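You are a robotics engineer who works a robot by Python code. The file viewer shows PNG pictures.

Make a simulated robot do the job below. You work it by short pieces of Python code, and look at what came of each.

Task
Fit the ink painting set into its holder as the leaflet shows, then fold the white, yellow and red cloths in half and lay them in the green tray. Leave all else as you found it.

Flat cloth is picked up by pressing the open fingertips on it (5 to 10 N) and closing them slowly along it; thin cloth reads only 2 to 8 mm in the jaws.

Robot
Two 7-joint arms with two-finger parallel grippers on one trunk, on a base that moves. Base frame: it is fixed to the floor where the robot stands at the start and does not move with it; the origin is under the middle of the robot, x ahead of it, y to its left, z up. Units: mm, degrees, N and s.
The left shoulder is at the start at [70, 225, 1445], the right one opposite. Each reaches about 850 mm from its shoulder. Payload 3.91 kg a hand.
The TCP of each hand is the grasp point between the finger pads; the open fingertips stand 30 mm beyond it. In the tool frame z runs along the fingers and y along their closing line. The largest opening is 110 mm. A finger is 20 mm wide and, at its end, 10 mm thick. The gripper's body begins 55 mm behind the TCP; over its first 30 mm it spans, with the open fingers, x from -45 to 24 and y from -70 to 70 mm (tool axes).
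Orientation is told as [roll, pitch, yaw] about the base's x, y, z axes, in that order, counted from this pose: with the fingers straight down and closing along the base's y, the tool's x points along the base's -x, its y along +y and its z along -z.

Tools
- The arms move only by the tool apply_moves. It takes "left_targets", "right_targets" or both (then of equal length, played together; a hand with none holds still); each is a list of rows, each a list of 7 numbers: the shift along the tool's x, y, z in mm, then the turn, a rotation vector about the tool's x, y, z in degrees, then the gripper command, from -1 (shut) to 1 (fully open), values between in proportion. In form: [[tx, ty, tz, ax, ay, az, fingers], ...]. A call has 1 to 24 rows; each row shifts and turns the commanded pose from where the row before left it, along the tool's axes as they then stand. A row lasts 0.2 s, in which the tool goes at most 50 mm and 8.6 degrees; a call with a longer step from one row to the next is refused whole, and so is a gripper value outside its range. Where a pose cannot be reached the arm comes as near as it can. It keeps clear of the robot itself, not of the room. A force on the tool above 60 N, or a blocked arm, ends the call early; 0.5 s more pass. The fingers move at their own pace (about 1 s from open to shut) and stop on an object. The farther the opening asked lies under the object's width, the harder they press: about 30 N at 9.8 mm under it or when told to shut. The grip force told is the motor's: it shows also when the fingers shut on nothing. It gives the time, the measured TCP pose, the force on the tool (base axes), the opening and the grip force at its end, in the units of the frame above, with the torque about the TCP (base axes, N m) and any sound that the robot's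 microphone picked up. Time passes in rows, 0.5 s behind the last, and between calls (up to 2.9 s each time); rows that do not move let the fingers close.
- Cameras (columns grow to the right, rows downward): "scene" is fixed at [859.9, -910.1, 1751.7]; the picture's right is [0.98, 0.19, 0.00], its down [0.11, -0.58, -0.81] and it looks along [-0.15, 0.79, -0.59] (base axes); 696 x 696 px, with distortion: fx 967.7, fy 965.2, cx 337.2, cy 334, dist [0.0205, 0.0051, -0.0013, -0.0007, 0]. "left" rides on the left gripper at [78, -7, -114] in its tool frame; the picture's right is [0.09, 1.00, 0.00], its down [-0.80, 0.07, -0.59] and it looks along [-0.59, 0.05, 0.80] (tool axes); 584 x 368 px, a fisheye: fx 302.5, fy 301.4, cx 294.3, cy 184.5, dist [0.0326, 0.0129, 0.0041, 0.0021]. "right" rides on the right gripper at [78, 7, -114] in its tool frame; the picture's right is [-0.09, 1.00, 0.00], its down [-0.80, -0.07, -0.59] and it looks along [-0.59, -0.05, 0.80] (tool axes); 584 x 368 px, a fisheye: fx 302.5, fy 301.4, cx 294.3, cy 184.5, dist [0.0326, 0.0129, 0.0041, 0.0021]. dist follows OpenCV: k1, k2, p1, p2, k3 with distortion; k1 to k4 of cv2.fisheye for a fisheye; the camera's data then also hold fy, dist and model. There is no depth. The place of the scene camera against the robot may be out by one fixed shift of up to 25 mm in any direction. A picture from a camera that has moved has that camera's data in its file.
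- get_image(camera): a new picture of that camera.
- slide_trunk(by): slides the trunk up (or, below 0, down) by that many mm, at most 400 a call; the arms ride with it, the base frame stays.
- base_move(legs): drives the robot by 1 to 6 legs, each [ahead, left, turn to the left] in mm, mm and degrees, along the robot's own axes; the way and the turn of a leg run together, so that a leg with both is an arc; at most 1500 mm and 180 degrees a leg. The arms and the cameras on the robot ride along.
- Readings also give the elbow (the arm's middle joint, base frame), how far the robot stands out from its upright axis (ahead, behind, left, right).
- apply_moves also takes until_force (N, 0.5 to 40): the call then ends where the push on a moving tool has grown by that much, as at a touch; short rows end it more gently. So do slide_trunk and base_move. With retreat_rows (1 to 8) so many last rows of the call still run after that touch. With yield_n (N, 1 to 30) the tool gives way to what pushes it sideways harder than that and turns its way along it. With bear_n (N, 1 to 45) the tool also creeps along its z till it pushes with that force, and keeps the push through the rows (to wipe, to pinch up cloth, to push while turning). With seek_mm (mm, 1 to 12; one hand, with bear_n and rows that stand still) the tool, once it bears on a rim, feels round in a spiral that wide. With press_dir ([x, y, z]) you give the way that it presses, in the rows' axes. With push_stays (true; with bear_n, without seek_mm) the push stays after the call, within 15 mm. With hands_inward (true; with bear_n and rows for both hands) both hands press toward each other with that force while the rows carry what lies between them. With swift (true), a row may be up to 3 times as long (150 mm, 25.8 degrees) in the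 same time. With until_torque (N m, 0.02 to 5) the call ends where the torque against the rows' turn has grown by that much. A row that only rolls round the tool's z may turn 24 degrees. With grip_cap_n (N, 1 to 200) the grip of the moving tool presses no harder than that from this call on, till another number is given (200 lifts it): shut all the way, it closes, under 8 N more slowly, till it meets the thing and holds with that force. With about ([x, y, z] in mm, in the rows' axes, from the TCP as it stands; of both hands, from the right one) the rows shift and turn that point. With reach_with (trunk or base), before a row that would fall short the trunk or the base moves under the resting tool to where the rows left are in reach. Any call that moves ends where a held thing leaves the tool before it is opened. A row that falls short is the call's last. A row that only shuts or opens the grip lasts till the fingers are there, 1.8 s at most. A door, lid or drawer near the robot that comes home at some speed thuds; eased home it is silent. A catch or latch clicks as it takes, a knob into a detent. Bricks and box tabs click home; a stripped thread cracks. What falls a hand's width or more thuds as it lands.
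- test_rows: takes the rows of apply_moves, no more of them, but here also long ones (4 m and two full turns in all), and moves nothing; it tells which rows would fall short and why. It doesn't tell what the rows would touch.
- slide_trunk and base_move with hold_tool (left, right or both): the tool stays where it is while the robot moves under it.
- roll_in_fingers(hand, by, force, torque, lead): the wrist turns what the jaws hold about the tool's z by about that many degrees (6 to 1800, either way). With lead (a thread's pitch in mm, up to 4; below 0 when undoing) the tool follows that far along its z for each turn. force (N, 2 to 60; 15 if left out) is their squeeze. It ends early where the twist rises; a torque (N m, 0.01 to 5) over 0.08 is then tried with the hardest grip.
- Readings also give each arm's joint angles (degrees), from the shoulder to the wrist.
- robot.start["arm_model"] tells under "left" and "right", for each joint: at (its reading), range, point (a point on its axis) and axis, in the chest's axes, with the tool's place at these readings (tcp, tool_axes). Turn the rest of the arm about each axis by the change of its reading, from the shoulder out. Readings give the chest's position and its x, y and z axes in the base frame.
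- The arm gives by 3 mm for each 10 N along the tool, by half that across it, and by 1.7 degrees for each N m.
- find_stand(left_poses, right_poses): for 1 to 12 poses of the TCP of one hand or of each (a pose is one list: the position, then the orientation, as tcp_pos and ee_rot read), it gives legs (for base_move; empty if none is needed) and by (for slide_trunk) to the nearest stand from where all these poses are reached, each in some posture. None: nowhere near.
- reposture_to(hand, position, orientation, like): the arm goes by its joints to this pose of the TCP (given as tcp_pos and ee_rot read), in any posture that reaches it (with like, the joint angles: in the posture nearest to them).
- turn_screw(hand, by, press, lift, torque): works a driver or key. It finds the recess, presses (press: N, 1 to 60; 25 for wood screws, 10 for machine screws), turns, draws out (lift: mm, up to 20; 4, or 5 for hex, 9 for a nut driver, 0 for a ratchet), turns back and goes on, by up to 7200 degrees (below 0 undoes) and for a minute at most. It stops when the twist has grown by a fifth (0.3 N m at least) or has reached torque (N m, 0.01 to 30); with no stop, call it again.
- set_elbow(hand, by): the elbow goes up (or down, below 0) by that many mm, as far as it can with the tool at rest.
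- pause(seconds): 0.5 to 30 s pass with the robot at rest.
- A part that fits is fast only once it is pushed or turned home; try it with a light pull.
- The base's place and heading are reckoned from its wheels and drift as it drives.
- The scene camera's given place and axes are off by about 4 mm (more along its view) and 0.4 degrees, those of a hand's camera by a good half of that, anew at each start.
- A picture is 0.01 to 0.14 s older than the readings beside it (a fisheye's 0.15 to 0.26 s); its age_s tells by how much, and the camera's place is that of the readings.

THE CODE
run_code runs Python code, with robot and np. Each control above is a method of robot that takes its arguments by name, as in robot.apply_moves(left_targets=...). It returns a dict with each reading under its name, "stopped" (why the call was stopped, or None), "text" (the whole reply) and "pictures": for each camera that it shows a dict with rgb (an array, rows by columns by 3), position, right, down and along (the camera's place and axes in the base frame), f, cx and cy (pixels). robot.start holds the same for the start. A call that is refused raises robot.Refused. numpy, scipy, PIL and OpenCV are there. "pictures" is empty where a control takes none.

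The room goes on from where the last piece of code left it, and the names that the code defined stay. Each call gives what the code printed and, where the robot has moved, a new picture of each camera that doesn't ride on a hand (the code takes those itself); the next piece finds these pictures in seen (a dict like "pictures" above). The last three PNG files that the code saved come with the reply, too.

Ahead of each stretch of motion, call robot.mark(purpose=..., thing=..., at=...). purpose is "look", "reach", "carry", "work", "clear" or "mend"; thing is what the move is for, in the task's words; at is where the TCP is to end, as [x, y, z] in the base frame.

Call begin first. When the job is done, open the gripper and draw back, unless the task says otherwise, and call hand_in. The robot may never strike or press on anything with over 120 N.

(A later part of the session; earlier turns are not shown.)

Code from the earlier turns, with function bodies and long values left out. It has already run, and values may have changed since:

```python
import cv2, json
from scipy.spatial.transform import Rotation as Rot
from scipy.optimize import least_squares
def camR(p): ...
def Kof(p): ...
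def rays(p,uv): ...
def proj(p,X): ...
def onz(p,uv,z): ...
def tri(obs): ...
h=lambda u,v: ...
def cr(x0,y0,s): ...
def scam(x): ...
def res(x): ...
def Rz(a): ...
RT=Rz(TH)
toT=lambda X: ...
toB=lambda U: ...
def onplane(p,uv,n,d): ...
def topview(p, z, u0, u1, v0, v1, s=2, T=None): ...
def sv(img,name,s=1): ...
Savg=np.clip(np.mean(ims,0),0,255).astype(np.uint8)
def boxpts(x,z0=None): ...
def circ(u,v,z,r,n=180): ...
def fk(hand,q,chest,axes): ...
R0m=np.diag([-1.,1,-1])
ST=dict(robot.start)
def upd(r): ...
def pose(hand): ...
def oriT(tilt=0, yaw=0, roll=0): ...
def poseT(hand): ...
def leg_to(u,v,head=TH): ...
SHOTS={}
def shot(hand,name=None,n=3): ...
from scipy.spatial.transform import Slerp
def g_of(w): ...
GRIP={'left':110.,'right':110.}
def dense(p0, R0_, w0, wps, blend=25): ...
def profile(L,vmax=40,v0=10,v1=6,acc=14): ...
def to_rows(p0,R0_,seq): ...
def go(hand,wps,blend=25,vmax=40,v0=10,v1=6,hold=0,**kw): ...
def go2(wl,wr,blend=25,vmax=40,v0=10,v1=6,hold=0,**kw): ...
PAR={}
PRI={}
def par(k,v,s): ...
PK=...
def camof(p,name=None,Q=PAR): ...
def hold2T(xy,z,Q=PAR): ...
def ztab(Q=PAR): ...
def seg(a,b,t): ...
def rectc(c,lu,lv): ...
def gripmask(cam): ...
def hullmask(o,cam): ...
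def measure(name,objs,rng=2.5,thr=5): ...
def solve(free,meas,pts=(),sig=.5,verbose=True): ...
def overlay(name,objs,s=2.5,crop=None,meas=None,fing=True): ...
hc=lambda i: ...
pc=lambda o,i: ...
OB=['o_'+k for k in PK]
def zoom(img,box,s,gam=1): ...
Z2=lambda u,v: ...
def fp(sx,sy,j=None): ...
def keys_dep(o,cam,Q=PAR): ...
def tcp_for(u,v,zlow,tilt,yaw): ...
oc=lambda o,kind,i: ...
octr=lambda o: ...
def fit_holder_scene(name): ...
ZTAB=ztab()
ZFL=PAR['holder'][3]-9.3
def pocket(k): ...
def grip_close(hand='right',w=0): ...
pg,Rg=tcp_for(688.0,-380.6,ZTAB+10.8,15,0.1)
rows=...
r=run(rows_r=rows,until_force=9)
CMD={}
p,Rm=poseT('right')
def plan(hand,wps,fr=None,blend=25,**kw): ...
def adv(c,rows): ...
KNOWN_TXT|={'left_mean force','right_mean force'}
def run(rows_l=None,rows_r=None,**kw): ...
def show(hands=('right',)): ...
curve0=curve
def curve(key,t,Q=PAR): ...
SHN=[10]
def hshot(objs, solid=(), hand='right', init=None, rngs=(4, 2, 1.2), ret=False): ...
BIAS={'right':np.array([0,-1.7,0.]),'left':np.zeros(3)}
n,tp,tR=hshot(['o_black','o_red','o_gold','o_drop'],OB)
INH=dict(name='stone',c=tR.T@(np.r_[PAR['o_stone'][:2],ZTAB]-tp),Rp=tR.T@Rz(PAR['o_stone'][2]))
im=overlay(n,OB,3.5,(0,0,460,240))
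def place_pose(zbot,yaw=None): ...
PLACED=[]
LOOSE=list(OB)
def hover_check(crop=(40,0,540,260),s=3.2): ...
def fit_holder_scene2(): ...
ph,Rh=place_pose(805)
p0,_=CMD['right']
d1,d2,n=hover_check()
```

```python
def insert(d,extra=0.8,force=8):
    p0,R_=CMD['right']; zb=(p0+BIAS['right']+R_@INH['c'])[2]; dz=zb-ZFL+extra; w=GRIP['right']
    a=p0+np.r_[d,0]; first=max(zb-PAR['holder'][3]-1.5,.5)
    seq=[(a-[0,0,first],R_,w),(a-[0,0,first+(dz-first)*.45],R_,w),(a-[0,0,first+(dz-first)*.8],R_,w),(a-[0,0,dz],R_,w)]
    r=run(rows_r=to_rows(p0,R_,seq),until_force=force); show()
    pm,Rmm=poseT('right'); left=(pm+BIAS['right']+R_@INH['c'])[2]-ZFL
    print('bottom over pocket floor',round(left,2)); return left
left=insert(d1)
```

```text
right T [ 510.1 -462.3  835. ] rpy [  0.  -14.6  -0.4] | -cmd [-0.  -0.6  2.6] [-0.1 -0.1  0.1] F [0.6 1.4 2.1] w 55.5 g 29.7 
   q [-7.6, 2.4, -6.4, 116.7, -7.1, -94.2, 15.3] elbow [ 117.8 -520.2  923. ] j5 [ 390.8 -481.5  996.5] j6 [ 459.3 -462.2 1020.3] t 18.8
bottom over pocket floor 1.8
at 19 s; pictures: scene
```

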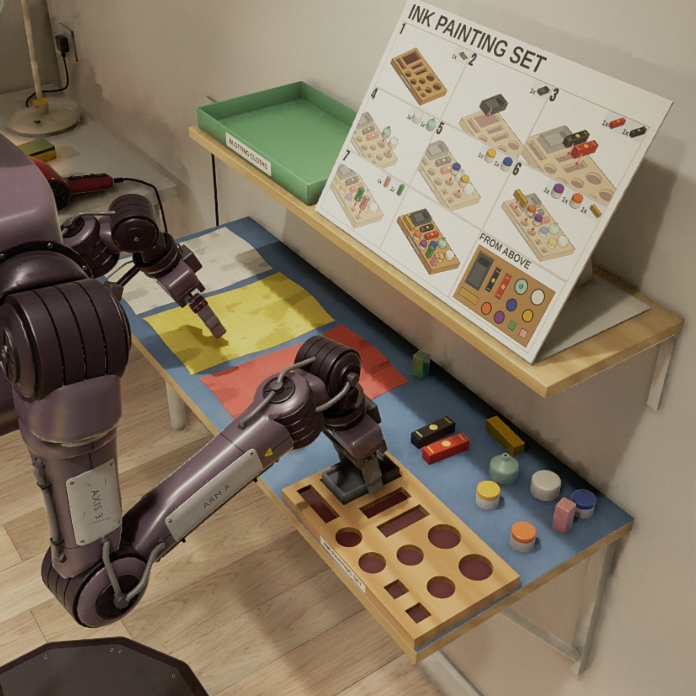

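```python
def placed(k):
    x=PAR['o_'+k].copy(); x[:2]=pocket(k)[:2]
    if len(x)==6: x[2]=PAR['holder'][2]
    par('in_'+k,x,[3,3,3,.01,.01,.01] if len(x)==6 else [3,3,.01,.01]); PLACED.append(k); LOOSE.remove('o_'+k)
NX={}
def next_pose(k,zlow):
    x=PAR['o_'+k]; p,Rm=tcp_for(x[0],x[1],zlow,NX['tilt'],NX['yaw']); return p-BIAS['right'],Rm
def release_to(k,tilt,yaw,wopen,zover,wrel,lift,via=(),name=None,bias=None,htip=10.5):
    old=INH['name']; placed(old); NX.update(k=k,tilt=tilt,yaw=yaw,htip=htip)
    if bias is not None: BIAS['right']=np.array(bias,float)
    p0,R_=CMD['right']
    robot.mark(purpose='clear',thing=NAMES[old],at=toB(p0+[0,0,lift]).tolist())
    grip_close('right',wrel)
    ph,Rh=next_pose(k,ZTAB+zover)
    robot.mark(purpose='reach',thing=NAMES[k],at=toB(next_pose(k,ZTAB+htip)[0]).tolist())
    z=max(p0[2]+lift,ph[2]+3)
    wps=[(np.r_[p0[:2],z],None,wrel,8)]+[(np.r_[v[:2],v[2] if len(v)>2 else z],None if len(v)<4 else v[3],None,25) for v in via]+[(np.r_[ph[:2],z if not via or len(via[-1])<3 else max(via[-1][2],ph[2]+3)],Rh,wopen,10),(ph,Rh,wopen)]
    go('right',wps,hold=2); show(); INH.clear()
def pick_check(refs=None,crop=(40,0,540,260),s=3.2,rng=(4,2,1.2)):
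    k=NX['k']; o='o_'+k; cp,cR=CMD['right']
    n,tp,tR=hshot(refs or LOOSE,LOOSE+['in_'+q for q in PLACED],rngs=rng)
    old=PAR[o].copy(); PRI[o]=(old.copy(),np.array([1,1,1.5,.2,.2,.2] if len(old)==6 else [1,1,.2,.2]))
    solve([o],measure(n,[o],1.5,3)); print(k,PAR[o].round(2).tolist(),'changed',(PAR[o]-old).round(2).tolist())
    BIAS['right']=tp-cp; NX['dR']=tR@cR.T
    im=overlay(n,LOOSE,s,crop); sv((255*(im/255.)**.75).astype(np.uint8),'a.png')
    return n
def descend_pick():
    k=NX['k']; x=PAR['o_'+k]
    if len(x)==6: NX['yaw']=x[2]-np.degrees(Rot.from_matrix(NX['dR']).as_rotvec()[2])
    pg,Rg=next_pose(k,ZTAB+NX['htip']); pg=pg-(NX['dR']@Rg@[2,0,30]-Rg@[2,0,30]); p0,R_=CMD['right']; w=GRIP['right']; dz=p0[2]-pg[2]
    print('correction',(pg-p0).round(2).tolist())
    seq=[(pg+[0,0,dz-3],Rg,w),(pg+[0,0,(dz-3)*.6],Rg,w),(pg+[0,0,(dz-3)*.22],Rg,w),(pg,Rg,w)]
    r=run(rows_r=to_rows(p0,R_,seq),until_force=9); show()
    tp=pg+BIAS['right']; tR=NX['dR']@Rg; c=tR.T@(np.r_[x[:2],ZTAB]-tp); c[1]=0
    INH.update(name=k,c=c,Rp=tR.T@Rz(np.degrees(np.arctan2(tR[1,1],tR[0,1]))-90))
    return not r['stopped']
NAMES=dict(stone='inkstone',black='black ink stick',red='red ink stick',drop='green water dropper',white='white round box',blue='blue paint pot',yellow='yellow paint pot',orange='orange paint pot',purple='purple paint pot',gold='brass paperweight',green='green seal',pink='pink seal')
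release_to('black',12,0.2,28,26,65,17,bias=[-.7,-1.6,.6],htip=10.2)
n=pick_check()
```

```text
right T [ 662.2 -434.5  837.1] rpy [  0.1 -12.1   0.1] | -cmd [-0.6 -0.2 -0.2] [ 0.1 -0.1 -0.1] F [ 1.8 -0.3 -0.1] w 29.7 g 0.1 
   q [22.7, -1.6, -7.5, 81.9, -5.6, -92.4, 14.2] elbow [ 271.1 -496.5  954. ] j5 [ 549.3 -453.2 1006. ] j6 [ 619.6 -434.7 1024.7] t 22.7
{'r13': (239, 0.34)}
r13 true-cmd [-1.16, -1.35, -0.22] [0.26, -0.18, 0.03]
{'r13': (47, 0.23)}
black [666.39, -435.95, 0.42, 68.66, 18.97, 18.99] changed [0.01, -0.12, 0.22, 0.0, 0.18, 0.03]
at 23 s; pictures: scene, a.png
```

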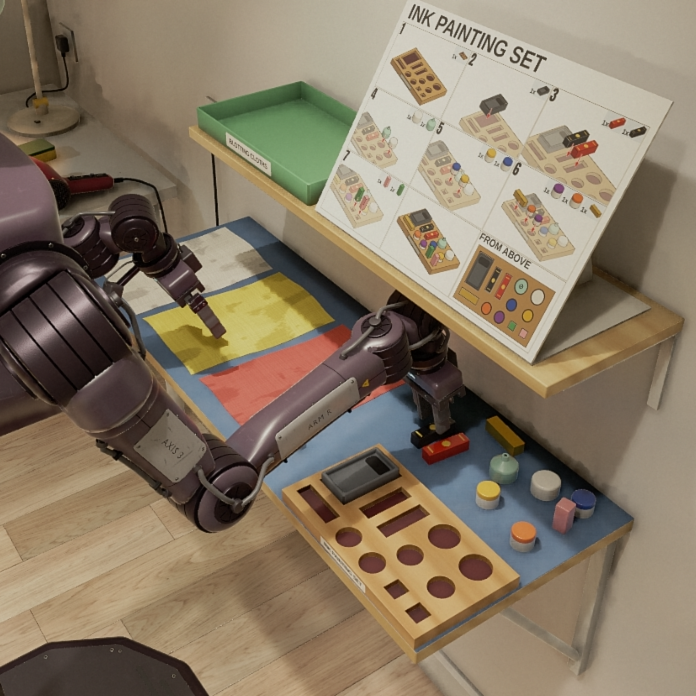

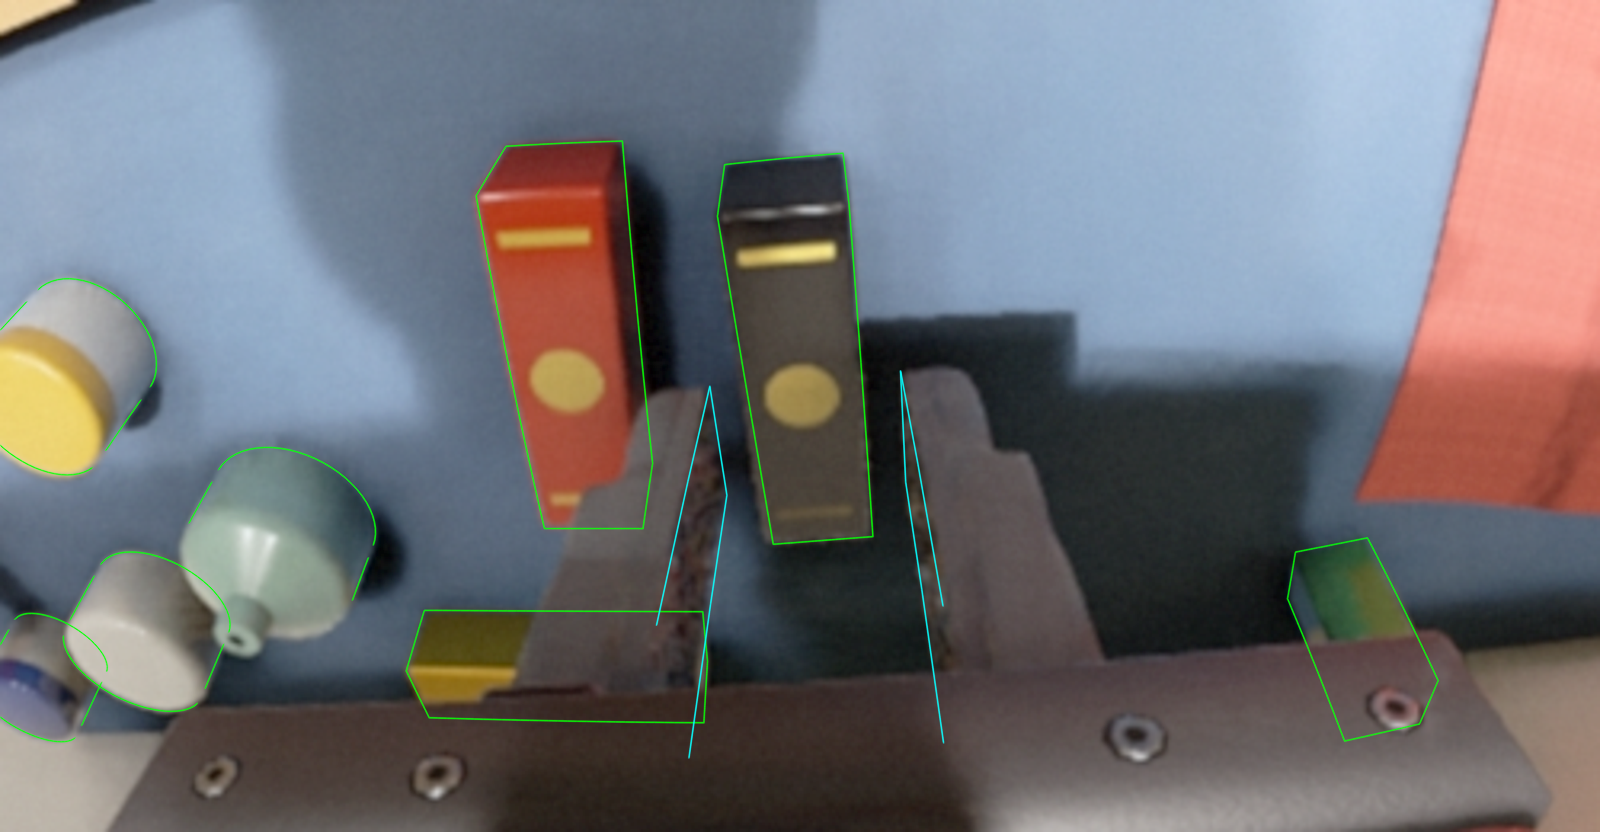

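```python
def carry(zc,via=(),bias=None,zh=805,w=0):
    # close, lift the part's bottom to zc, carry, stop with its bottom at zh
    k=INH['name']; grip_close('right',w); print('grip',ST['right_gripper_width'],ST['right_grip_force'])
    p0,R_=CMD['right']; dz=zc-ZTAB
    if bias is not None: BIAS['right']=np.array(bias,float)
    ph,Rh=place_pose(zh); off=ph[2]-zh
    robot.mark(purpose='carry',thing=NAMES[k]+' into its pocket in the holder',at=toB(place_pose(ZFL)[0]).tolist())
    cxy=(Rh@INH['c'])[:2]
    wps=[(p0+[0,0,dz],None,None,8)]+[(np.r_[np.array(v[:2])-cxy,v[2]+off],None,None,20) for v in via]
    zl=via[-1][2] if via else zc
    wps+=[(np.r_[ph[:2],zl+off],Rh,None,7),(ph,Rh,None)]
    if len(wps)>3:  # spread the turn over the way
        sl=Slerp([0,1],Rot.from_matrix([R_,Rh])); m=len(wps)-2
        for i in range(1,m): wps[i]=(wps[i][0],sl(i/m).as_matrix(),None,wps[i][3])
    go('right',wps,hold=2); show()
if descend_pick():
    carry(818,bias=[-.3,-.7,.3])
    d1,d2,n=hover_check()
```

```text
correction [0.38, -0.52, -15.0]
right T [ 662.9 -435.2  821.8] rpy [  0.1 -12.1   0.6] | -cmd [-0.3 -0.4 -0.5] [ 0.1 -0.1  0.2] F [-0.4 -0.6  0.4] w 29.7 g 0.1 
   q [22.3, -1.4, -7.5, 80.0, -5.8, -90.1, 13.9] elbow [ 269.6 -497.9  953. ] j5 [ 549.4 -454.6  993.7] j6 [ 620.4 -435.9 1009.3] t 24.2
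grip 18.9 29.8
  >> ['the right forearm leant on something, up to 56 N', 'hardest press of base, trunk or arm so far: 47 N', 'stops so far: 1', 'stopped in row 1 (right hand): the arm was blocked (forearm on something outside); the commanded pose is now the measured one']
right T [ 661.1 -435.1  819.2] rpy [  0.4 -11.6   0.1] | -cmd [-2.1 -0.3 -3.1] [ 0.4  0.4 -0.2] F [-1.   0.9  0.3] w 18.9 g 29.7 
   q [42.4, 15.3, -26.8, 63.5, -82.4, -63.9, 99.9] elbow [ 349.3 -576.7 1019. ] j5 [ 624.8 -503.1 1041.1] j6 [ 620.  -436.5 1007. ] t 27.6
{'sx': (548, 0.09)}
holder [496.51, -566.59, -0.31, 800.0] moved [-0.05, -0.01, 0.01, -0.0]
{}
r14 true-cmd [-0.3, -0.7, 0.3] [0.0, 0.0, -0.0]
by grip: part-pocket [150.68, 83.65] bottom over rim -19.05 yaw 0.69
{'r14': (23, 0.28)}
by edges: part-pocket [150.29, 84.01] [ 1.3 68.7 19.  19. ]
at 28 s; hardest press of base, trunk or arm so far: 47 N; pictures: scene, a.png
```

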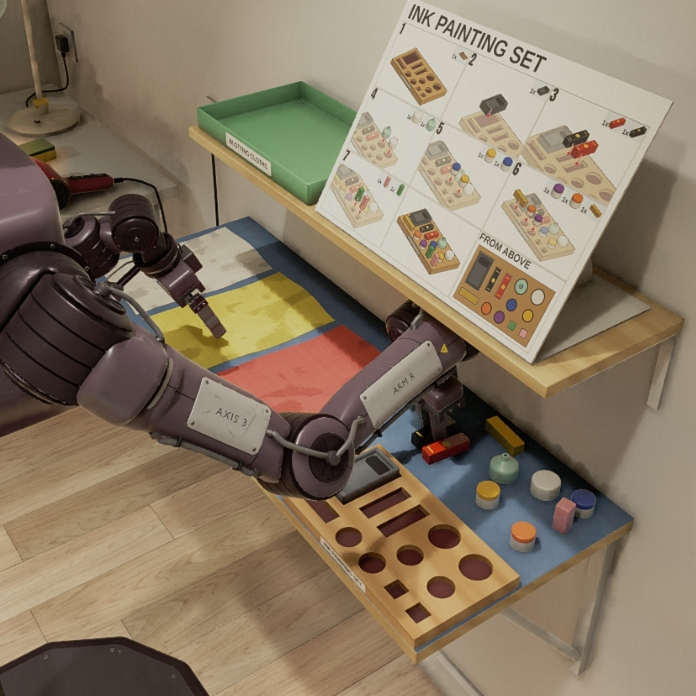

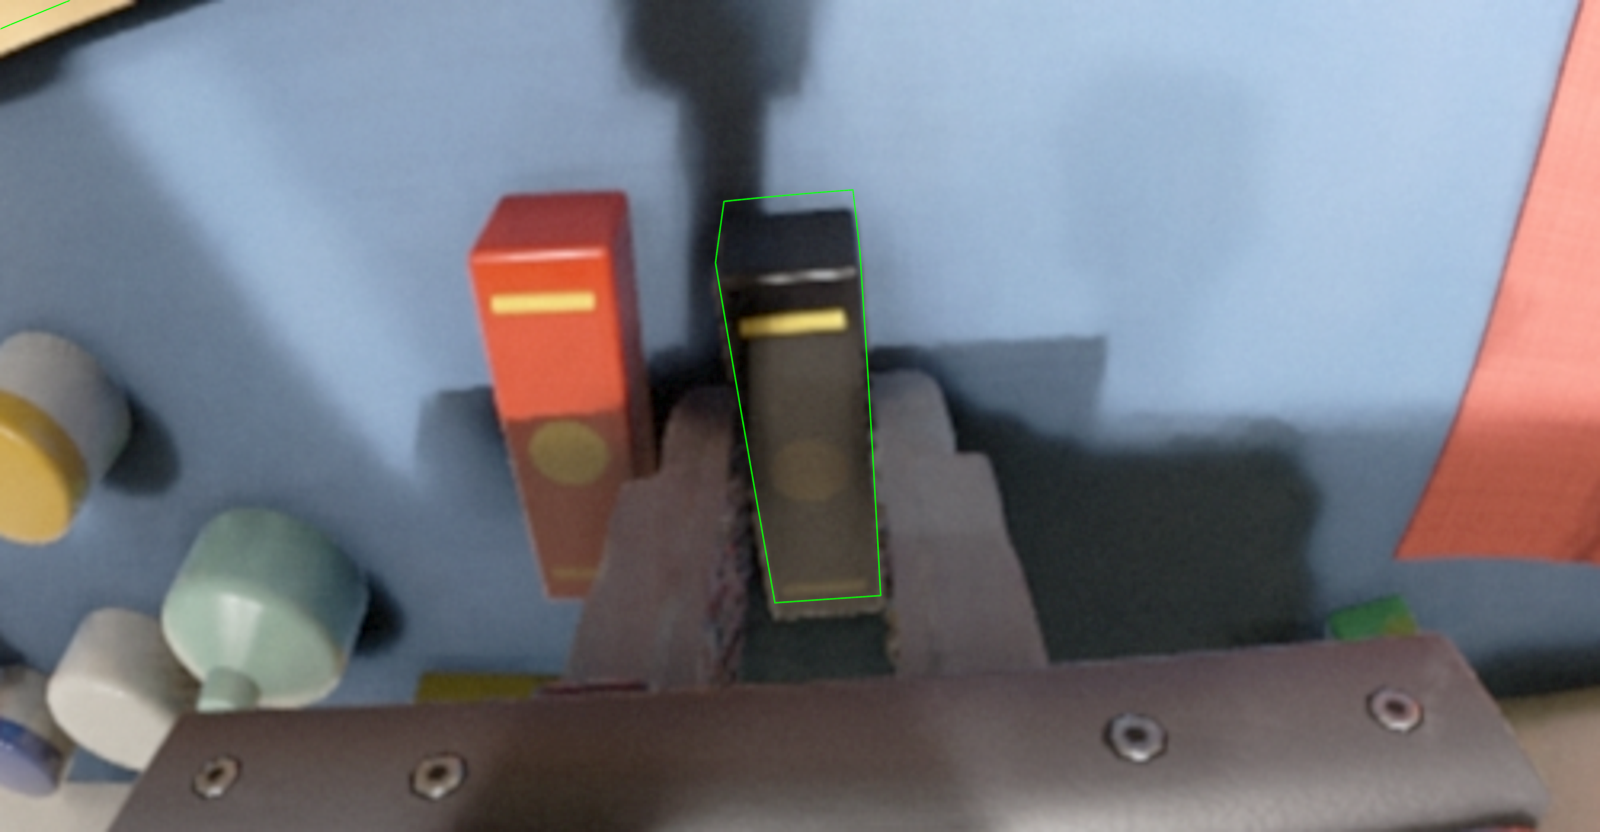

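```python
print(ST['text'])
def ik(hand,p,Rm,q0,fix=None,chest=None):
    chest=ST['chest position'] if chest is None else chest
    q0=np.array(q0,float); idx=[i for i in range(7) if fix is None or i!=fix[0]]
    def full(x):
        q=q0.copy(); q[idx]=x
        if fix: q[fix[0]]=fix[1]
        return q
    def rs(x):
        q=full(x); pts,axs,tcp,Rt=fk(hand,q,chest,ST['chest axes'])
        return np.r_[toT(tcp)-p,300*Rot.from_matrix(RT.T@Rt@Rm.T).as_rotvec(),0.002*(q-q0)]
    s=least_squares(rs,q0[idx]); q=full(s.x); return q,np.abs(s.fun[:6]).max(),toT(fk(hand,q,chest,ST['chest axes'])[0])
p,Rm=poseT('right'); q=ST['right_joint angles']
for j5 in range(-82,85,12):
    q,e,pts=ik('right',p,Rm,q,(4,j5)); print(q,round(e,2),'elbow',pts[3],'j5',pts[4])
print('old path')
q=[22.3, -1.4, -7.5, 80.0, -5.8, -90.1, 13.9]
ph,Rh=place_pose(805); print(ph,Rot.from_matrix(Rh@R0m).as_euler('xyz',degrees=True))
for pp in ([663,-435,830],[663,-435,859],[610,-464,859],[560,-490,859],[511,-518,859],ph):
    q,e,pts=ik('right',np.array(pp),Rh,q); print(q,round(e,2),'elbow',pts[3],'j5',pts[4])
shot('scene','s6',6)
a=SHOTS['s6']['rgb'].astype(float); b=Savg.astype(float)
sv(np.clip(128+2*(a-b),0,255).astype(np.uint8),'b.png',1.5)
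```

```text
time_s: 27.6
left_tcp_pos: [374.8, 289.2, 890.9]
left_ee_rot: [-0.2, -25.0, 46.2]
left_ft_force: [0.7, -1.3, 0.8]
left_moment: [-0.08, 0.18, 0.1]
left_gripper_width: 110.1
left_grip_force: 0.0
left_joint angles: [-17.6, -7.3, 6.7, 133.4, -31.0, -90.3, 20.2]
left_elbow: [111.0, -24.0, 932.0]
right_tcp_pos: [771.6, 176.0, 819.2]
right_ee_rot: [0.4, -11.6, 46.3]
right_ft_force: [-1.4, -0.1, 0.3]
right_moment: [0.15, -0.18, -0.16]
right_gripper_width: 18.9
right_grip_force: 29.7
right_joint angles: [42.4, 15.3, -26.8, 63.5, -82.4, -63.9, 99.9]
right_elbow: [658.0, -147.0, 1019.0]
right joints allow a turn about the tool's z of: [230.0, -330.0]
the right forearm leant on something, up to 56 N
trunk travel left (down, up): [-717.0, 223.0]
robot x, y, heading: [250.8, -153.1, 47.2]
stands out: [630.0, 260.0, 290.0, 370.0]
chest position: [253.8, -149.1, 1222.0]
chest axes: [[0.679, 0.7341, -0.0035], [-0.7341, 0.679, 0.0004], [0.0026, 0.0023, 1.0]]
hardest press of base, trunk or arm so far: 47 N
stops so far: 1
stopped in row 1 (right hand): the arm was blocked (forearm on something outside); the commanded pose is now the measured one
[ 42.9  15.1 -27.1  62.5 -82.  -63.7  99.4] 0.68 elbow [ 351.6 -575.9 1019.9] j5 [ 627.  -503.  1040.3]
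[ 32.8   4.   -4.9  67.2 -70.  -84.   74. ] 0.0 elbow [ 317.7 -526.1  980.8] j5 [ 601.4 -508.2 1008.4]
[ 29.3   1.4  -2.2  71.1 -58.  -87.4  60.5] 0.0 elbow [ 302.7 -513.9  969.9] j5 [ 586.3 -501.8 1000.8]
[ 26.7   0.1  -2.   74.2 -46.  -88.8  48.8] 0.0 elbow [ 291.2 -507.4  962.8] j5 [ 574.5 -493.   996.5]
[ 24.8  -0.6  -3.   76.5 -34.  -89.5  38. ] 0.0 elbow [ 282.4 -503.2  957.9] j5 [ 565.1 -482.8  993.7]
[ 23.5  -1.1  -4.6  78.1 -22.  -89.9  27.7] 0.0 elbow [ 276.2 -500.2  954.7] j5 [ 558.  -471.4  991.8]
[ 22.7  -1.5  -6.6  79.  -10.  -90.1  17.6] 0.0 elbow [ 272.5 -497.7  953. ] j5 [ 553.  -459.3  990.7]
[ 22.5  -1.8  -8.6  79.2   2.  -90.1   7.7] 0.0 elbow [ 271.2 -495.1  952.5] j5 [ 550.2 -446.6  990.1]
[ 22.8  -2.3 -10.6  78.7  14.  -90.   -2.3] 0.0 elbow [ 272.4 -492.1  953.2] j5 [ 549.5 -433.6  990.2]
[ 23.6  -2.9 -12.4  77.6  26.  -89.8 -12.4] 0.0 elbow [ 275.8 -488.1  955.3] j5 [ 551.  -420.5  990.9]
[ 24.9  -3.9 -13.7  75.8  38.  -89.4 -22.9] 0.0 elbow [ 281.4 -482.5  958.7] j5 [ 554.9 -407.5  992.4]
[ 26.6  -5.3 -14.3  73.3  50.  -88.5 -33.9] 0.0 elbow [ 288.9 -474.6  963.9] j5 [ 561.4 -394.8  995. ]
[ 28.9  -7.6 -13.4  69.9  62.  -86.6 -46. ] 0.0 elbow [ 298.2 -462.8  971.5] j5 [ 570.9 -382.7  999.5]
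[ 31.9 -12.   -8.5  65.7  74.  -81.7 -60.7] 0.0 elbow [ 309.  -441.5  983.8] j5 [ 584.9 -371.9 1009.1]
old path
[ 512.4 -518.6  846.3] [  0.3 -12.2  -0.4]
[ 23.   -1.5  -7.6  80.3  -5.4 -91.1  14.5] 0.0 elbow [ 273.5 -497.2  953.5] j5 [ 552.2 -453.9  998.9]
[ 24.1  -2.   -7.1  83.3  -5.5 -95.4  14.2] 0.0 elbow [ 278.8 -494.8  956.3] j5 [ 553.6 -453.4 1022.5]
[ 13.7  -1.1  -3.6  97.2  -6.7 -98.8  11.6] 0.0 elbow [ 228.9 -501.7  935.3] j5 [ 501.3 -479.1 1018.1]
[   4.3   -1.4    0.4  108.5   -7.7 -100.6    8.4] 0.0 elbow [ 180.9 -502.   924.4] j5 [ 451.5 -500.9 1015.8]
[  -4.7   -3.4    5.7  118.2   -8.7 -101.1    3.4] 0.0 elbow [ 133.7 -494.2  921.8] j5 [ 402.2 -522.5 1015. ]
[ -5.3  -3.2   5.7 116.6  -8.7 -98.9   3.5] 0.0 elbow [ 130.6 -495.7  921.8] j5 [ 402.5 -523.2 1005. ]
at 28 s; hardest press of base, trunk or arm so far: 47 N; pictures: b.png
```

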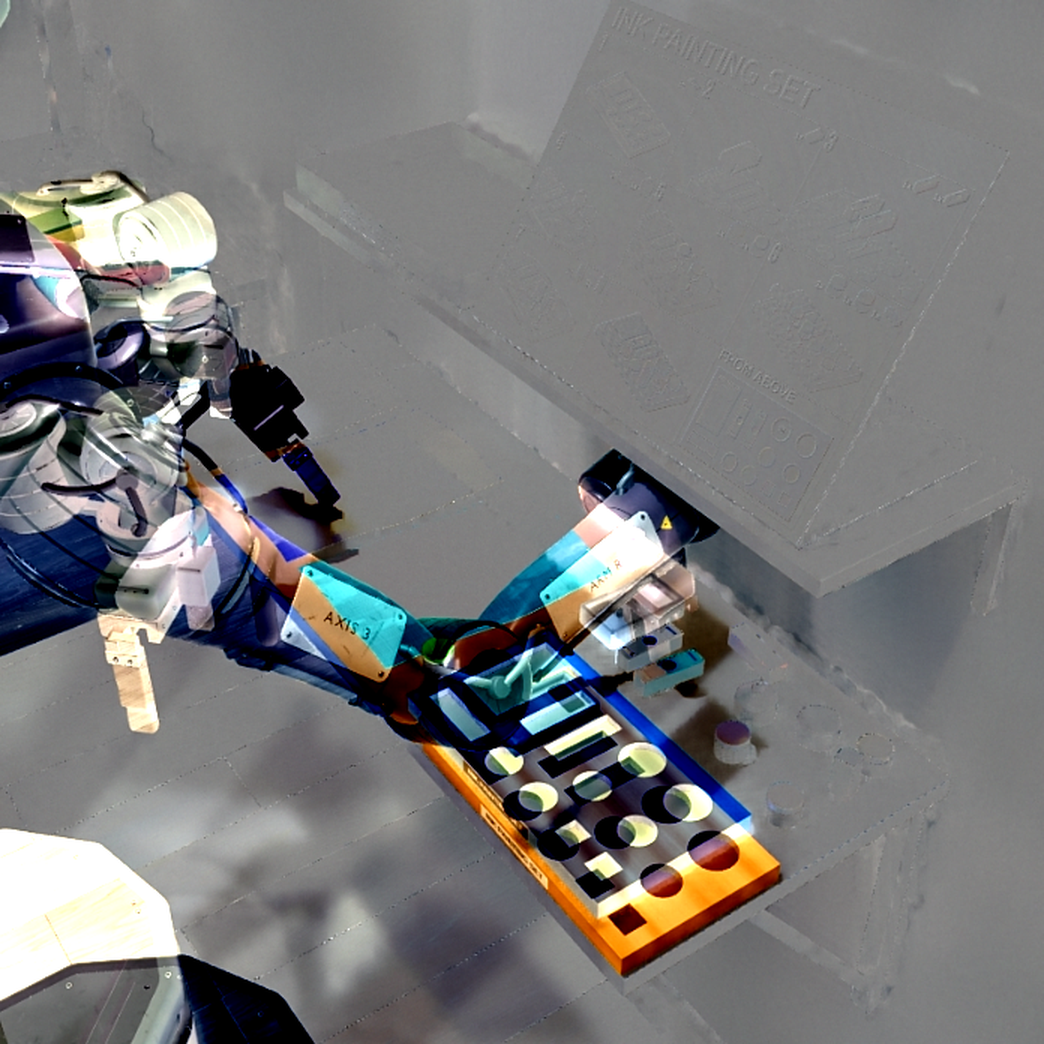

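```python
robot.mark(purpose='mend',thing='right elbow back down, clear of the shelf, holding the black ink stick',at=ST['right_tcp_pos'])
r=upd(robot.set_elbow(hand='right',by=-66)); print([l for l in r['text'].split('\n') if l.split(':')[0] not in KNOWN_TXT])
CMD['right']=poseT('right'); show()
```

```text
['hardest press of base, trunk or arm so far: 47 N', 'stops so far: 1']
right T [ 661.2 -434.7  820.1] rpy [  0.4 -11.7  -0. ] | -cmd [0. 0. 0.] [0. 0. 0.] F [-0.6 -0.1 -0.5] w 18.9 g 29.8 
   q [24.9, -0.6, -2.4, 76.8, -38.0, -89.8, 41.5] elbow [ 281.6 -503.1  958. ] j5 [ 564.8 -485.7  995.8] j6 [ 619.8 -435.9 1007.4] t 29.3
at 29 s; hardest press of base, trunk or arm so far: 47 N; pictures: scene
```

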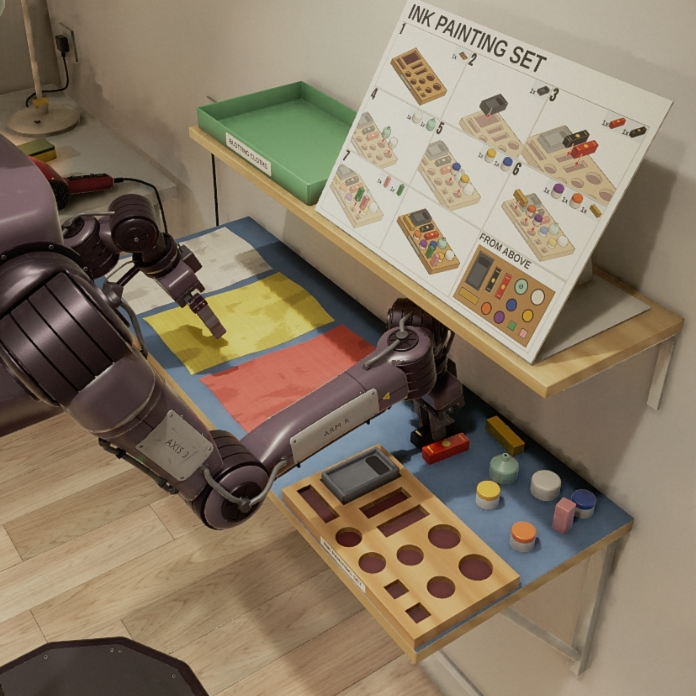

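```python
CMD['right']=(np.array([661.2,-434.8,819.9]),oriT(11.7,0.05,0.3)); BIAS['right']=np.array([-1,-1.3,0.])
p0,R_=CMD['right']
for tilt in (20,12,5,0,-8):
    for tgt in ([512,-518,858],[437,-470,858]):
        rows,seq,L=plan('right',[(p0+[0,0,38],None,None,8),(tgt,oriT(tilt),None)])
        t=robot.test_rows(right_targets=rows); print(tilt,tgt,len(rows),t['text'])
print({k:v for k,v in t.items() if k!='text'})
refs=['o_red','o_drop','o_yellow','o_white']
n,tp,tR=hshot(refs,LOOSE)
o='o_black'; PRI[o]=(PAR[o].copy(),np.array([3,3,2,.1,.1,.1]))
for rg in (3,1.5): solve([o],measure(n,[o],rg,3))
print(PAR[o], tR.T@(np.r_[PAR[o][:2],ZTAB]-tp), INH['c'], 'tip low over table',(tp+tR@[10,0,30])[2]-ZTAB)
im=overlay(n,LOOSE,3.2,(40,0,540,260)); sv((255*(im/255.)**.75).astype(np.uint8),'a.png')
```

```text
20 [512, -518, 858] 9 every row is in reach
20 [437, -470, 858] 10 every row is in reach
12 [512, -518, 858] 9 every row is in reach
12 [437, -470, 858] 10 every row is in reach
5 [512, -518, 858] 9 every row is in reach
5 [437, -470, 858] 10 every row is in reach
0 [512, -518, 858] 9 every row is in reach
0 [437, -470, 858] 10 every row is in reach
-8 [512, -518, 858] 9 every row is in reach
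-8 [437, -470, 858] 10 every row is in reach
{'stopped': None, 'every row is in reach': '', 'pictures': {}}
{'r15': (113, 0.17)}
r15 true-cmd [-0.17, -1.91, -1.22] [0.18, -0.19, -0.07]
{'r15': (21, 0.24)}
{'r15': (19, 0.2)}
[ 666.3 -436.9   -0.3   68.6   19.    19. ] [ 2.7 -0.5 38.5] [ 4.5  0.  41.6] tip low over table 6.823742190881035
at 29 s; hardest press of base, trunk or arm so far: 47 N; pictures: scene, a.png
```

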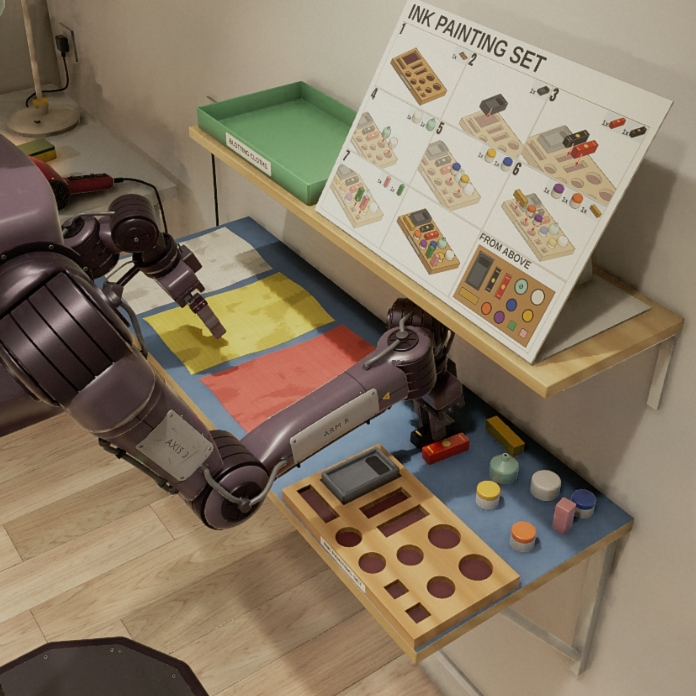

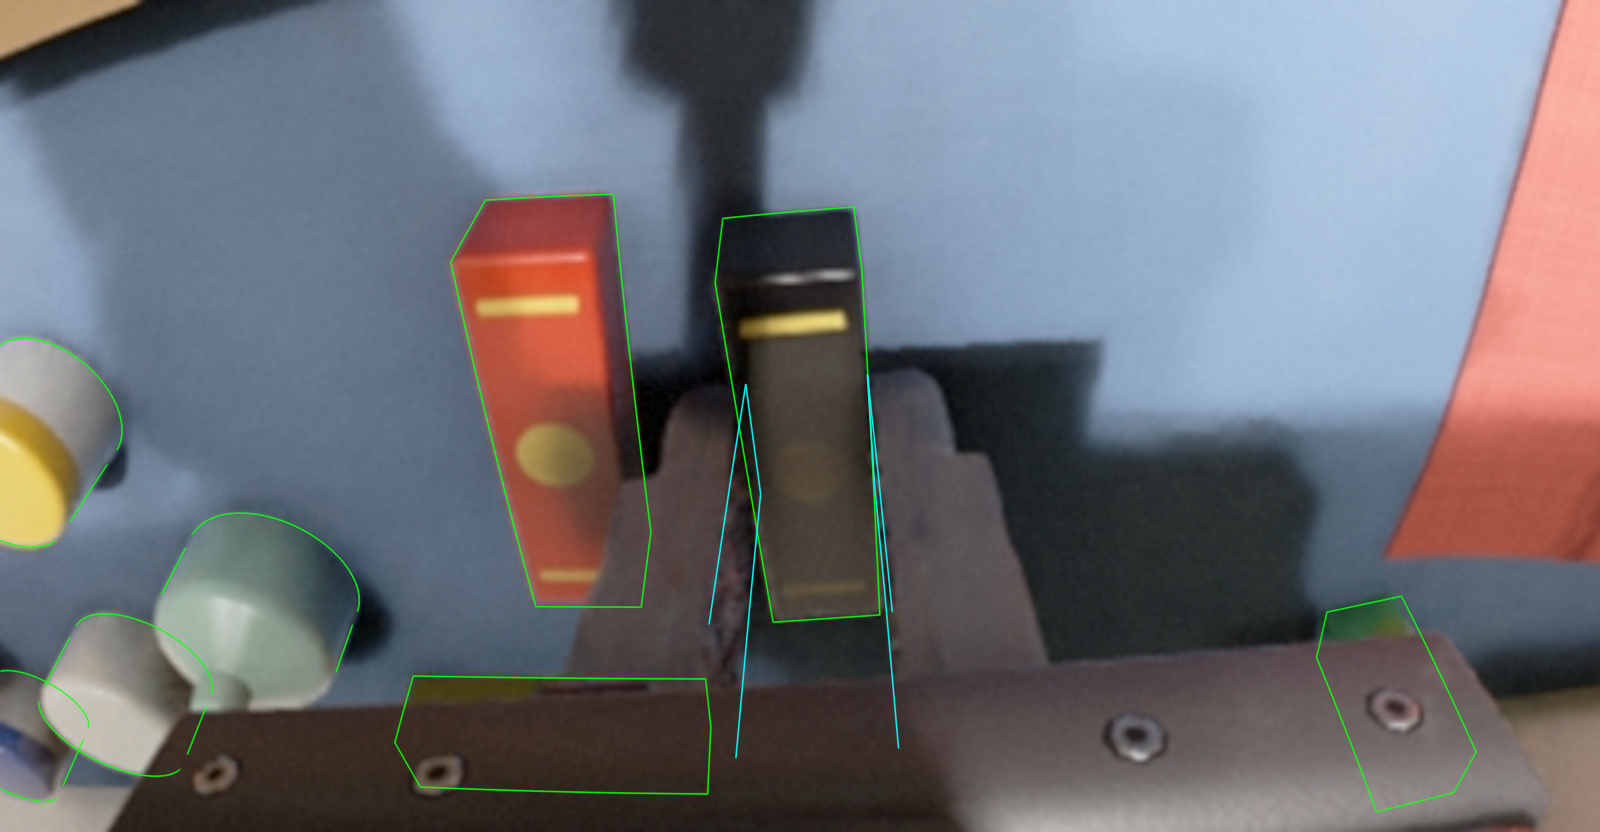

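```python
SHU,SHZ=564,1095
def clear_shelf(pts,axs):
    # least distance of forearm and wrist to the shelf (table axes)
    def d(X): return np.hypot(max(SHU-X[0],0),max(SHZ-X[2],X[2]-SHZ-16,0))
    c=[d(pts[3]+(pts[4]-pts[3])*t)-42 for t in np.linspace(0,1,8)]
    for i,hl,r in ((4,41,36),(5,34,34)):
        e1=np.cross(axs[i],[1,.1,0]); e1/=np.linalg.norm(e1); e2=np.cross(axs[i],e1)
        c+=[d(pts[i]+s_*hl*axs[i]+r*(np.cos(a)*e1+np.sin(a)*e2)) for s_ in (-1,1) for a in np.linspace(0,6.28,12)]
    return min(c)
def sim(hand,seq,q=None,dz=0,verbose=False,chest=None):
    q=np.array(ST[hand+'_joint angles'] if q is None else q,float); ch=(np.array(ST['chest position']) if chest is None else np.array(chest))+[0,0,dz]; out=[]
    for s_ in seq:
        p,Rm=s_[0],s_[1]
        for it in range(40):
            pts,axs,tcp,Rt=fk(hand,q,ch,ST['chest axes'])
            e=np.r_[toB(p)-tcp,200*Rot.from_matrix(RT@Rm@Rt.T).as_rotvec()]
            if np.abs(e).max()<.05: break
            e=e*min(1,15/np.linalg.norm(e))
            J=np.vstack([np.cross(axs,tcp-pts).T,200*axs.T]); q=q+np.degrees(J.T@np.linalg.solve(J@J.T+4*np.eye(6),e))
        out.append((q.copy(),clear_shelf(toT(pts),toT(axs)),np.abs(e).max(),toT(pts[3])))
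        if verbose: print(p,q,round(out[-1][1]),round(out[-1][2],1),'elbow',toT(pts[3]))
    Q=np.array([o[0] for o in out])
    return dict(j6=(Q[:,5].min().round(),Q[:,5].max().round()),j4=(Q[:,3].min().round(),Q[:,3].max().round()),j5=(Q[:,4].min().round(),Q[:,4].max().round()),j7=(Q[:,6].min().round(),Q[:,6].max().round()),shelf=round(min(o[1] for o in out)),err=round(max(o[2] for o in out),1)),q
np.set_printoptions(legacy='1.25')
for dz in (0,35):
  for k,tilt,yaw in (('black',20,0),('red',20,-6.6),('drop',20,0),('white',20,0),('blue',20,0),('yellow',20,0),('orange',22,0),('purple',22,0),('gold',22,-6.2),('green',28,10),('pink',28,14)):
    x=PAR['o_'+k]; pk=pocket(k); ht=10.5 if k not in('green','pink') else 22
    seq=[tcp_for(x[0],x[1],ZTAB+ht,tilt,yaw),tcp_for(x[0],x[1],ZTAB+ht+40,tilt,yaw),tcp_for((x[0]+pk[0])/2,(x[1]+pk[1])/2,ZTAB+ht+40,tilt,yaw/2),tcp_for(pk[0],pk[1],ZTAB+ht+40,tilt,0),tcp_for(pk[0],pk[1],ZTAB+ht+10,tilt,0)]
    print(dz,k,sim('right',seq,dz=dz)[0])
```

```text
0 black {'j6': (-95.0, -82.0), 'j4': (84.0, 121.0), 'j5': (-50.0, -36.0), 'j7': (28.0, 45.0), 'shelf': 13, 'err': 0.0}
0 red {'j6': (-95.0, -83.0), 'j4': (87.0, 120.0), 'j5': (-52.0, -35.0), 'j7': (19.0, 47.0), 'shelf': 13, 'err': 0.0}
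0 drop {'j6': (-97.0, -78.0), 'j4': (75.0, 111.0), 'j5': (-61.0, -42.0), 'j7': (17.0, 35.0), 'shelf': 14, 'err': 0.0}
0 white {'j6': (-100.0, -74.0), 'j4': (64.0, 105.0), 'j5': (-69.0, -42.0), 'j7': (12.0, 30.0), 'shelf': 15, 'err': 0.0}
0 blue {'j6': (-100.0, -70.0), 'j4': (54.0, 120.0), 'j5': (-75.0, -41.0), 'j7': (13.0, 28.0), 'shelf': 14, 'err': 0.0}
0 yellow {'j6': (-101.0, -82.0), 'j4': (87.0, 116.0), 'j5': (-63.0, -48.0), 'j7': (-4.0, 32.0), 'shelf': 15, 'err': 0.0}
0 orange {'j6': (-95.0, -79.0), 'j4': (85.0, 132.0), 'j5': (-78.0, -54.0), 'j7': (22.0, 47.0), 'shelf': 18, 'err': 0.0}
0 purple {'j6': (-96.0, -84.0), 'j4': (114.0, 133.0), 'j5': (-40.0, -31.0), 'j7': (-10.0, 70.0), 'shelf': 122, 'err': 0.0}
0 gold {'j6': (-91.0, -73.0), 'j4': (64.0, 134.0), 'j5': (-50.0, -30.0), 'j7': (42.0, 55.0), 'shelf': 15, 'err': 0.0}
0 green {'j6': (-92.0, -67.0), 'j4': (63.0, 132.0), 'j5': (-56.0, -25.0), 'j7': (-25.0, 44.0), 'shelf': 8, 'err': 0.0}
0 pink {'j6': (-102.0, -68.0), 'j4': (69.0, 124.0), 'j5': (-93.0, -58.0), 'j7': (-21.0, 20.0), 'shelf': 15, 'err': 0.0}
35 black {'j6': (-87.0, -76.0), 'j4': (79.0, 116.0), 'j5': (-51.0, -33.0), 'j7': (36.0, 46.0), 'shelf': 13, 'err': 0.0}
35 red {'j6': (-88.0, -77.0), 'j4': (82.0, 115.0), 'j5': (-55.0, -31.0), 'j7': (28.0, 48.0), 'shelf': 13, 'err': 0.0}
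35 drop {'j6': (-89.0, -71.0), 'j4': (71.0, 106.0), 'j5': (-64.0, -38.0), 'j7': (27.0, 36.0), 'shelf': 13, 'err': 0.0}
35 white {'j6': (-91.0, -67.0), 'j4': (60.0, 100.0), 'j5': (-75.0, -38.0), 'j7': (24.0, 32.0), 'shelf': 9, 'err': 0.0}
35 blue {'j6': (-92.0, -63.0), 'j4': (48.0, 115.0), 'j5': (-77.0, -37.0), 'j7': (23.0, 38.0), 'shelf': 5, 'err': 0.0}
35 yellow {'j6': (-94.0, -75.0), 'j4': (83.0, 111.0), 'j5': (-71.0, -44.0), 'j7': (8.0, 34.0), 'shelf': 14, 'err': 0.0}
35 orange {'j6': (-86.0, -70.0), 'j4': (81.0, 128.0), 'j5': (-68.0, -50.0), 'j7': (28.0, 50.0), 'shelf': 17, 'err': 0.0}
35 purple {'j6': (-90.0, -76.0), 'j4': (110.0, 127.0), 'j5': (-57.0, -25.0), 'j7': (8.0, 71.0), 'shelf': 123, 'err': 0.0}
35 gold {'j6': (-84.0, -67.0), 'j4': (59.0, 130.0), 'j5': (-43.0, -26.0), 'j7': (42.0, 59.0), 'shelf': 8, 'err': 0.0}
35 green {'j6': (-77.0, -61.0), 'j4': (58.0, 121.0), 'j5': (-112.0, -21.0), 'j7': (0.0, 53.0), 'shelf': 2, 'err': 0.0}
35 pink {'j6': (-74.0, -60.0), 'j4': (65.0, 116.0), 'j5': (-106.0, -53.0), 'j7': (16.0, 54.0), 'shelf': 11, 'err': 0.0}
at 29 s; hardest press of base, trunk or arm so far: 47 N; pictures: none, as the robot has not moved
```

```python
seq=[(np.array([682.1,-380.8,856]),oriT(14.75)),(np.array([510.5,-461,856]),oriT(14.75)),(np.array([510.1,-462.1,847.2]),oriT(14.7,-.5,.2))]
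print(sim('right',seq,q=[26.7,-2.9,-15.3,73.9,-2.4,-86.1,19.0])[1],'real [-7.1, 1.8, -6.1, 118.1, -7.2, -96.2, 15.0]')
seq=[(np.array([510.1,-462.1,852]),oriT(14.7,-.5,.2)),(np.array([662.2,-434.5,852]),oriT(12.1)),(np.array([662.2,-434.5,837.1]),oriT(12.1,.1,.1))]
print(sim('right',seq,q=[-7.6,2.4,-6.4,116.7,-7.1,-94.2,15.3])[1],'real [22.7, -1.6, -7.5, 81.9, -5.6, -92.4, 14.2]')
def tour(q,dz,tl=23):
    for k,tilt,yaw in (('black',22,0),('red',22,-6.6),('drop',tl,0),('white',tl,0),('yellow',tl,0),('blue',tl,0),('orange',tl,0),('gold',tl,-6.2),('purple',tl,0),('green',32,10),('pink',32,14)):
        x=PAR['o_'+k]; pk=pocket(k); ht=10.5 if k not in('green','pink') else 20
        seq=[tcp_for(x[0],x[1],ZTAB+ht+30,tilt,yaw),tcp_for(x[0],x[1],ZTAB+ht,tilt,yaw),tcp_for(x[0],x[1],ZTAB+ht+35,tilt,yaw),tcp_for((x[0]+pk[0])/2,(x[1]+pk[1])/2,ZTAB+ht+35,tilt,yaw/2),tcp_for(pk[0],pk[1],ZTAB+ht+35,tilt,0),tcp_for(pk[0],pk[1],ZTAB+ht+10,tilt,0)]
        o,q=sim('right',seq,q=q,dz=dz); print(dz,k,o)
for dz in (0,25):
    tour([22.7,-1.5,-6.6,79,-8,-90.1,16],dz); print()
tour(ST['right_joint angles'],25)
```

```text
[ -6.6   2.4  -6.9 117.8  -4.6 -96.4  13.3] real [-7.1, 1.8, -6.1, 118.1, -7.2, -96.2, 15.0]
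[ 23.3  -1.6  -7.3  81.   -6.3 -92.3  14.7] real [22.7, -1.6, -7.5, 81.9, -5.6, -92.4, 14.2]
0 black {'j6': (-89.0, -81.0), 'j4': (88.0, 123.0), 'j5': (-13.0, -7.0), 'j7': (6.0, 19.0), 'shelf': 24, 'err': 0.0}
0 red {'j6': (-89.0, -82.0), 'j4': (90.0, 122.0), 'j5': (-16.0, -4.0), 'j7': (-3.0, 21.0), 'shelf': 23, 'err': 0.0}
0 drop {'j6': (-90.0, -78.0), 'j4': (81.0, 116.0), 'j5': (-20.0, -10.0), 'j7': (-11.0, 3.0), 'shelf': 28, 'err': 0.0}
0 white {'j6': (-92.0, -76.0), 'j4': (72.0, 111.0), 'j5': (-24.0, -11.0), 'j7': (-20.0, -3.0), 'shelf': 28, 'err': 0.0}
0 yellow {'j6': (-93.0, -81.0), 'j4': (93.0, 120.0), 'j5': (-24.0, -13.0), 'j7': (-29.0, -1.0), 'shelf': 28, 'err': 0.0}
0 blue {'j6': (-90.0, -74.0), 'j4': (63.0, 125.0), 'j5': (-20.0, -10.0), 'j7': (-18.0, -11.0), 'shelf': 26, 'err': 0.0}
0 orange {'j6': (-90.0, -79.0), 'j4': (91.0, 136.0), 'j5': (-18.0, -15.0), 'j7': (-15.0, -1.0), 'shelf': 27, 'err': 0.0}
0 gold {'j6': (-88.0, -75.0), 'j4': (68.0, 135.0), 'j5': (-7.0, -4.0), 'j7': (15.0, 23.0), 'shelf': 25, 'err': 0.0}
0 purple {'j6': (-93.0, -82.0), 'j4': (115.0, 134.0), 'j5': (-11.0, -0.0), 'j7': (-27.0, 49.0), 'shelf': 125, 'err': 0.0}
0 green {'j6': (-85.0, -66.0), 'j4': (68.0, 133.0), 'j5': (-22.0, 5.0), 'j7': (-55.0, 9.0), 'shelf': 31, 'err': 0.0}
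0 pink {'j6': (-90.0, -77.0), 'j4': (79.0, 129.0), 'j5': (-19.0, -15.0), 'j7': (-63.0, -39.0), 'shelf': 25, 'err': 0.0}

25 black {'j6': (-85.0, -77.0), 'j4': (84.0, 120.0), 'j5': (-14.0, -6.0), 'j7': (8.0, 19.0), 'shelf': 24, 'err': 0.0}
25 red {'j6': (-85.0, -78.0), 'j4': (87.0, 120.0), 'j5': (-18.0, -4.0), 'j7': (-1.0, 21.0), 'shelf': 23, 'err': 0.0}
25 drop {'j6': (-86.0, -74.0), 'j4': (78.0, 113.0), 'j5': (-22.0, -11.0), 'j7': (-8.0, 4.0), 'shelf': 28, 'err': 0.0}
25 white {'j6': (-88.0, -72.0), 'j4': (68.0, 108.0), 'j5': (-28.0, -12.0), 'j7': (-16.0, -2.0), 'shelf': 28, 'err': 0.0}
25 yellow {'j6': (-89.0, -77.0), 'j4': (90.0, 117.0), 'j5': (-29.0, -14.0), 'j7': (-25.0, 0.0), 'shelf': 29, 'err': 0.0}
25 blue {'j6': (-85.0, -70.0), 'j4': (59.0, 122.0), 'j5': (-23.0, -12.0), 'j7': (-15.0, -9.0), 'shelf': 27, 'err': 0.0}
25 orange {'j6': (-85.0, -75.0), 'j4': (88.0, 132.0), 'j5': (-19.0, -17.0), 'j7': (-12.0, 1.0), 'shelf': 28, 'err': 0.0}
25 gold {'j6': (-84.0, -71.0), 'j4': (64.0, 132.0), 'j5': (-4.0, -1.0), 'j7': (14.0, 22.0), 'shelf': 26, 'err': 0.0}
25 purple {'j6': (-89.0, -78.0), 'j4': (112.0, 130.0), 'j5': (-16.0, 9.0), 'j7': (-24.0, 43.0), 'shelf': 125, 'err': 0.0}
25 green {'j6': (-82.0, -62.0), 'j4': (64.0, 129.0), 'j5': (-41.0, 8.0), 'j7': (-41.0, 6.0), 'shelf': 32, 'err': 0.0}
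25 pink {'j6': (-87.0, -72.0), 'j4': (75.0, 125.0), 'j5': (-37.0, -23.0), 'j7': (-52.0, -31.0), 'shelf': 26, 'err': 0.0}

25 black {'j6': (-85.0, -75.0), 'j4': (82.0, 118.0), 'j5': (-51.0, -33.0), 'j7': (37.0, 47.0), 'shelf': 20, 'err': 0.0}
25 red {'j6': (-86.0, -76.0), 'j4': (85.0, 117.0), 'j5': (-56.0, -31.0), 'j7': (29.0, 49.0), 'shelf': 20, 'err': 0.0}
25 drop {'j6': (-86.0, -71.0), 'j4': (75.0, 109.0), 'j5': (-62.0, -36.0), 'j7': (25.0, 33.0), 'shelf': 22, 'err': 0.0}
25 white {'j6': (-88.0, -67.0), 'j4': (65.0, 103.0), 'j5': (-71.0, -36.0), 'j7': (20.0, 28.0), 'shelf': 21, 'err': 0.0}
25 yellow {'j6': (-92.0, -73.0), 'j4': (87.0, 113.0), 'j5': (-73.0, -42.0), 'j7': (7.0, 33.0), 'shelf': 22, 'err': 0.0}
25 blue {'j6': (-87.0, -65.0), 'j4': (55.0, 119.0), 'j5': (-65.0, -33.0), 'j7': (17.0, 23.0), 'shelf': 21, 'err': 0.0}
25 orange {'j6': (-86.0, -72.0), 'j4': (84.0, 130.0), 'j5': (-61.0, -47.0), 'j7': (22.0, 42.0), 'shelf': 25, 'err': 0.0}
25 gold {'j6': (-84.0, -68.0), 'j4': (62.0, 131.0), 'j5': (-43.0, -27.0), 'j7': (43.0, 60.0), 'shelf': 14, 'err': 0.0}
25 purple {'j6': (-90.0, -77.0), 'j4': (111.0, 128.0), 'j5': (-61.0, -27.0), 'j7': (10.0, 73.0), 'shelf': 129, 'err': 0.0}
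25 green {'j6': (-73.0, -61.0), 'j4': (64.0, 125.0), 'j5': (-86.0, -13.0), 'j7': (24.0, 40.0), 'shelf': 22, 'err': 0.0}
25 pink {'j6': (-72.0, -60.0), 'j4': (69.0, 118.0), 'j5': (-101.0, -52.0), 'j7': (10.0, 42.0), 'shelf': 30, 'err': 0.0}
at 29 s; hardest press of base, trunk or arm so far: 47 N; pictures: none, as the robot has not moved
```

```python
r=upd(robot.set_elbow(hand='right',by=-15)); print([l for l in r['text'].split('\n') if l.split(':')[0] not in KNOWN_TXT]); show()
```

```text
['hardest press of base, trunk or arm so far: 47 N', 'stops so far: 1']
right T [ 661.2 -434.7  819.9] rpy [  0.4 -11.7  -0. ] | -cmd [0.  0.1 0. ] [ 0.1  0.  -0. ] F [-0.8  1.  -0.4] w 18.9 g 30.3 
   q [24.0, -0.9, -3.2, 77.8, -31.3, -90.0, 35.6] elbow [ 277.3 -501.6  956. ] j5 [ 560.2 -479.7  994.3] j6 [ 619.8 -435.9 1007.1] t 29.9
at 30 s; hardest press of base, trunk or arm so far: 47 N; pictures: scene
```

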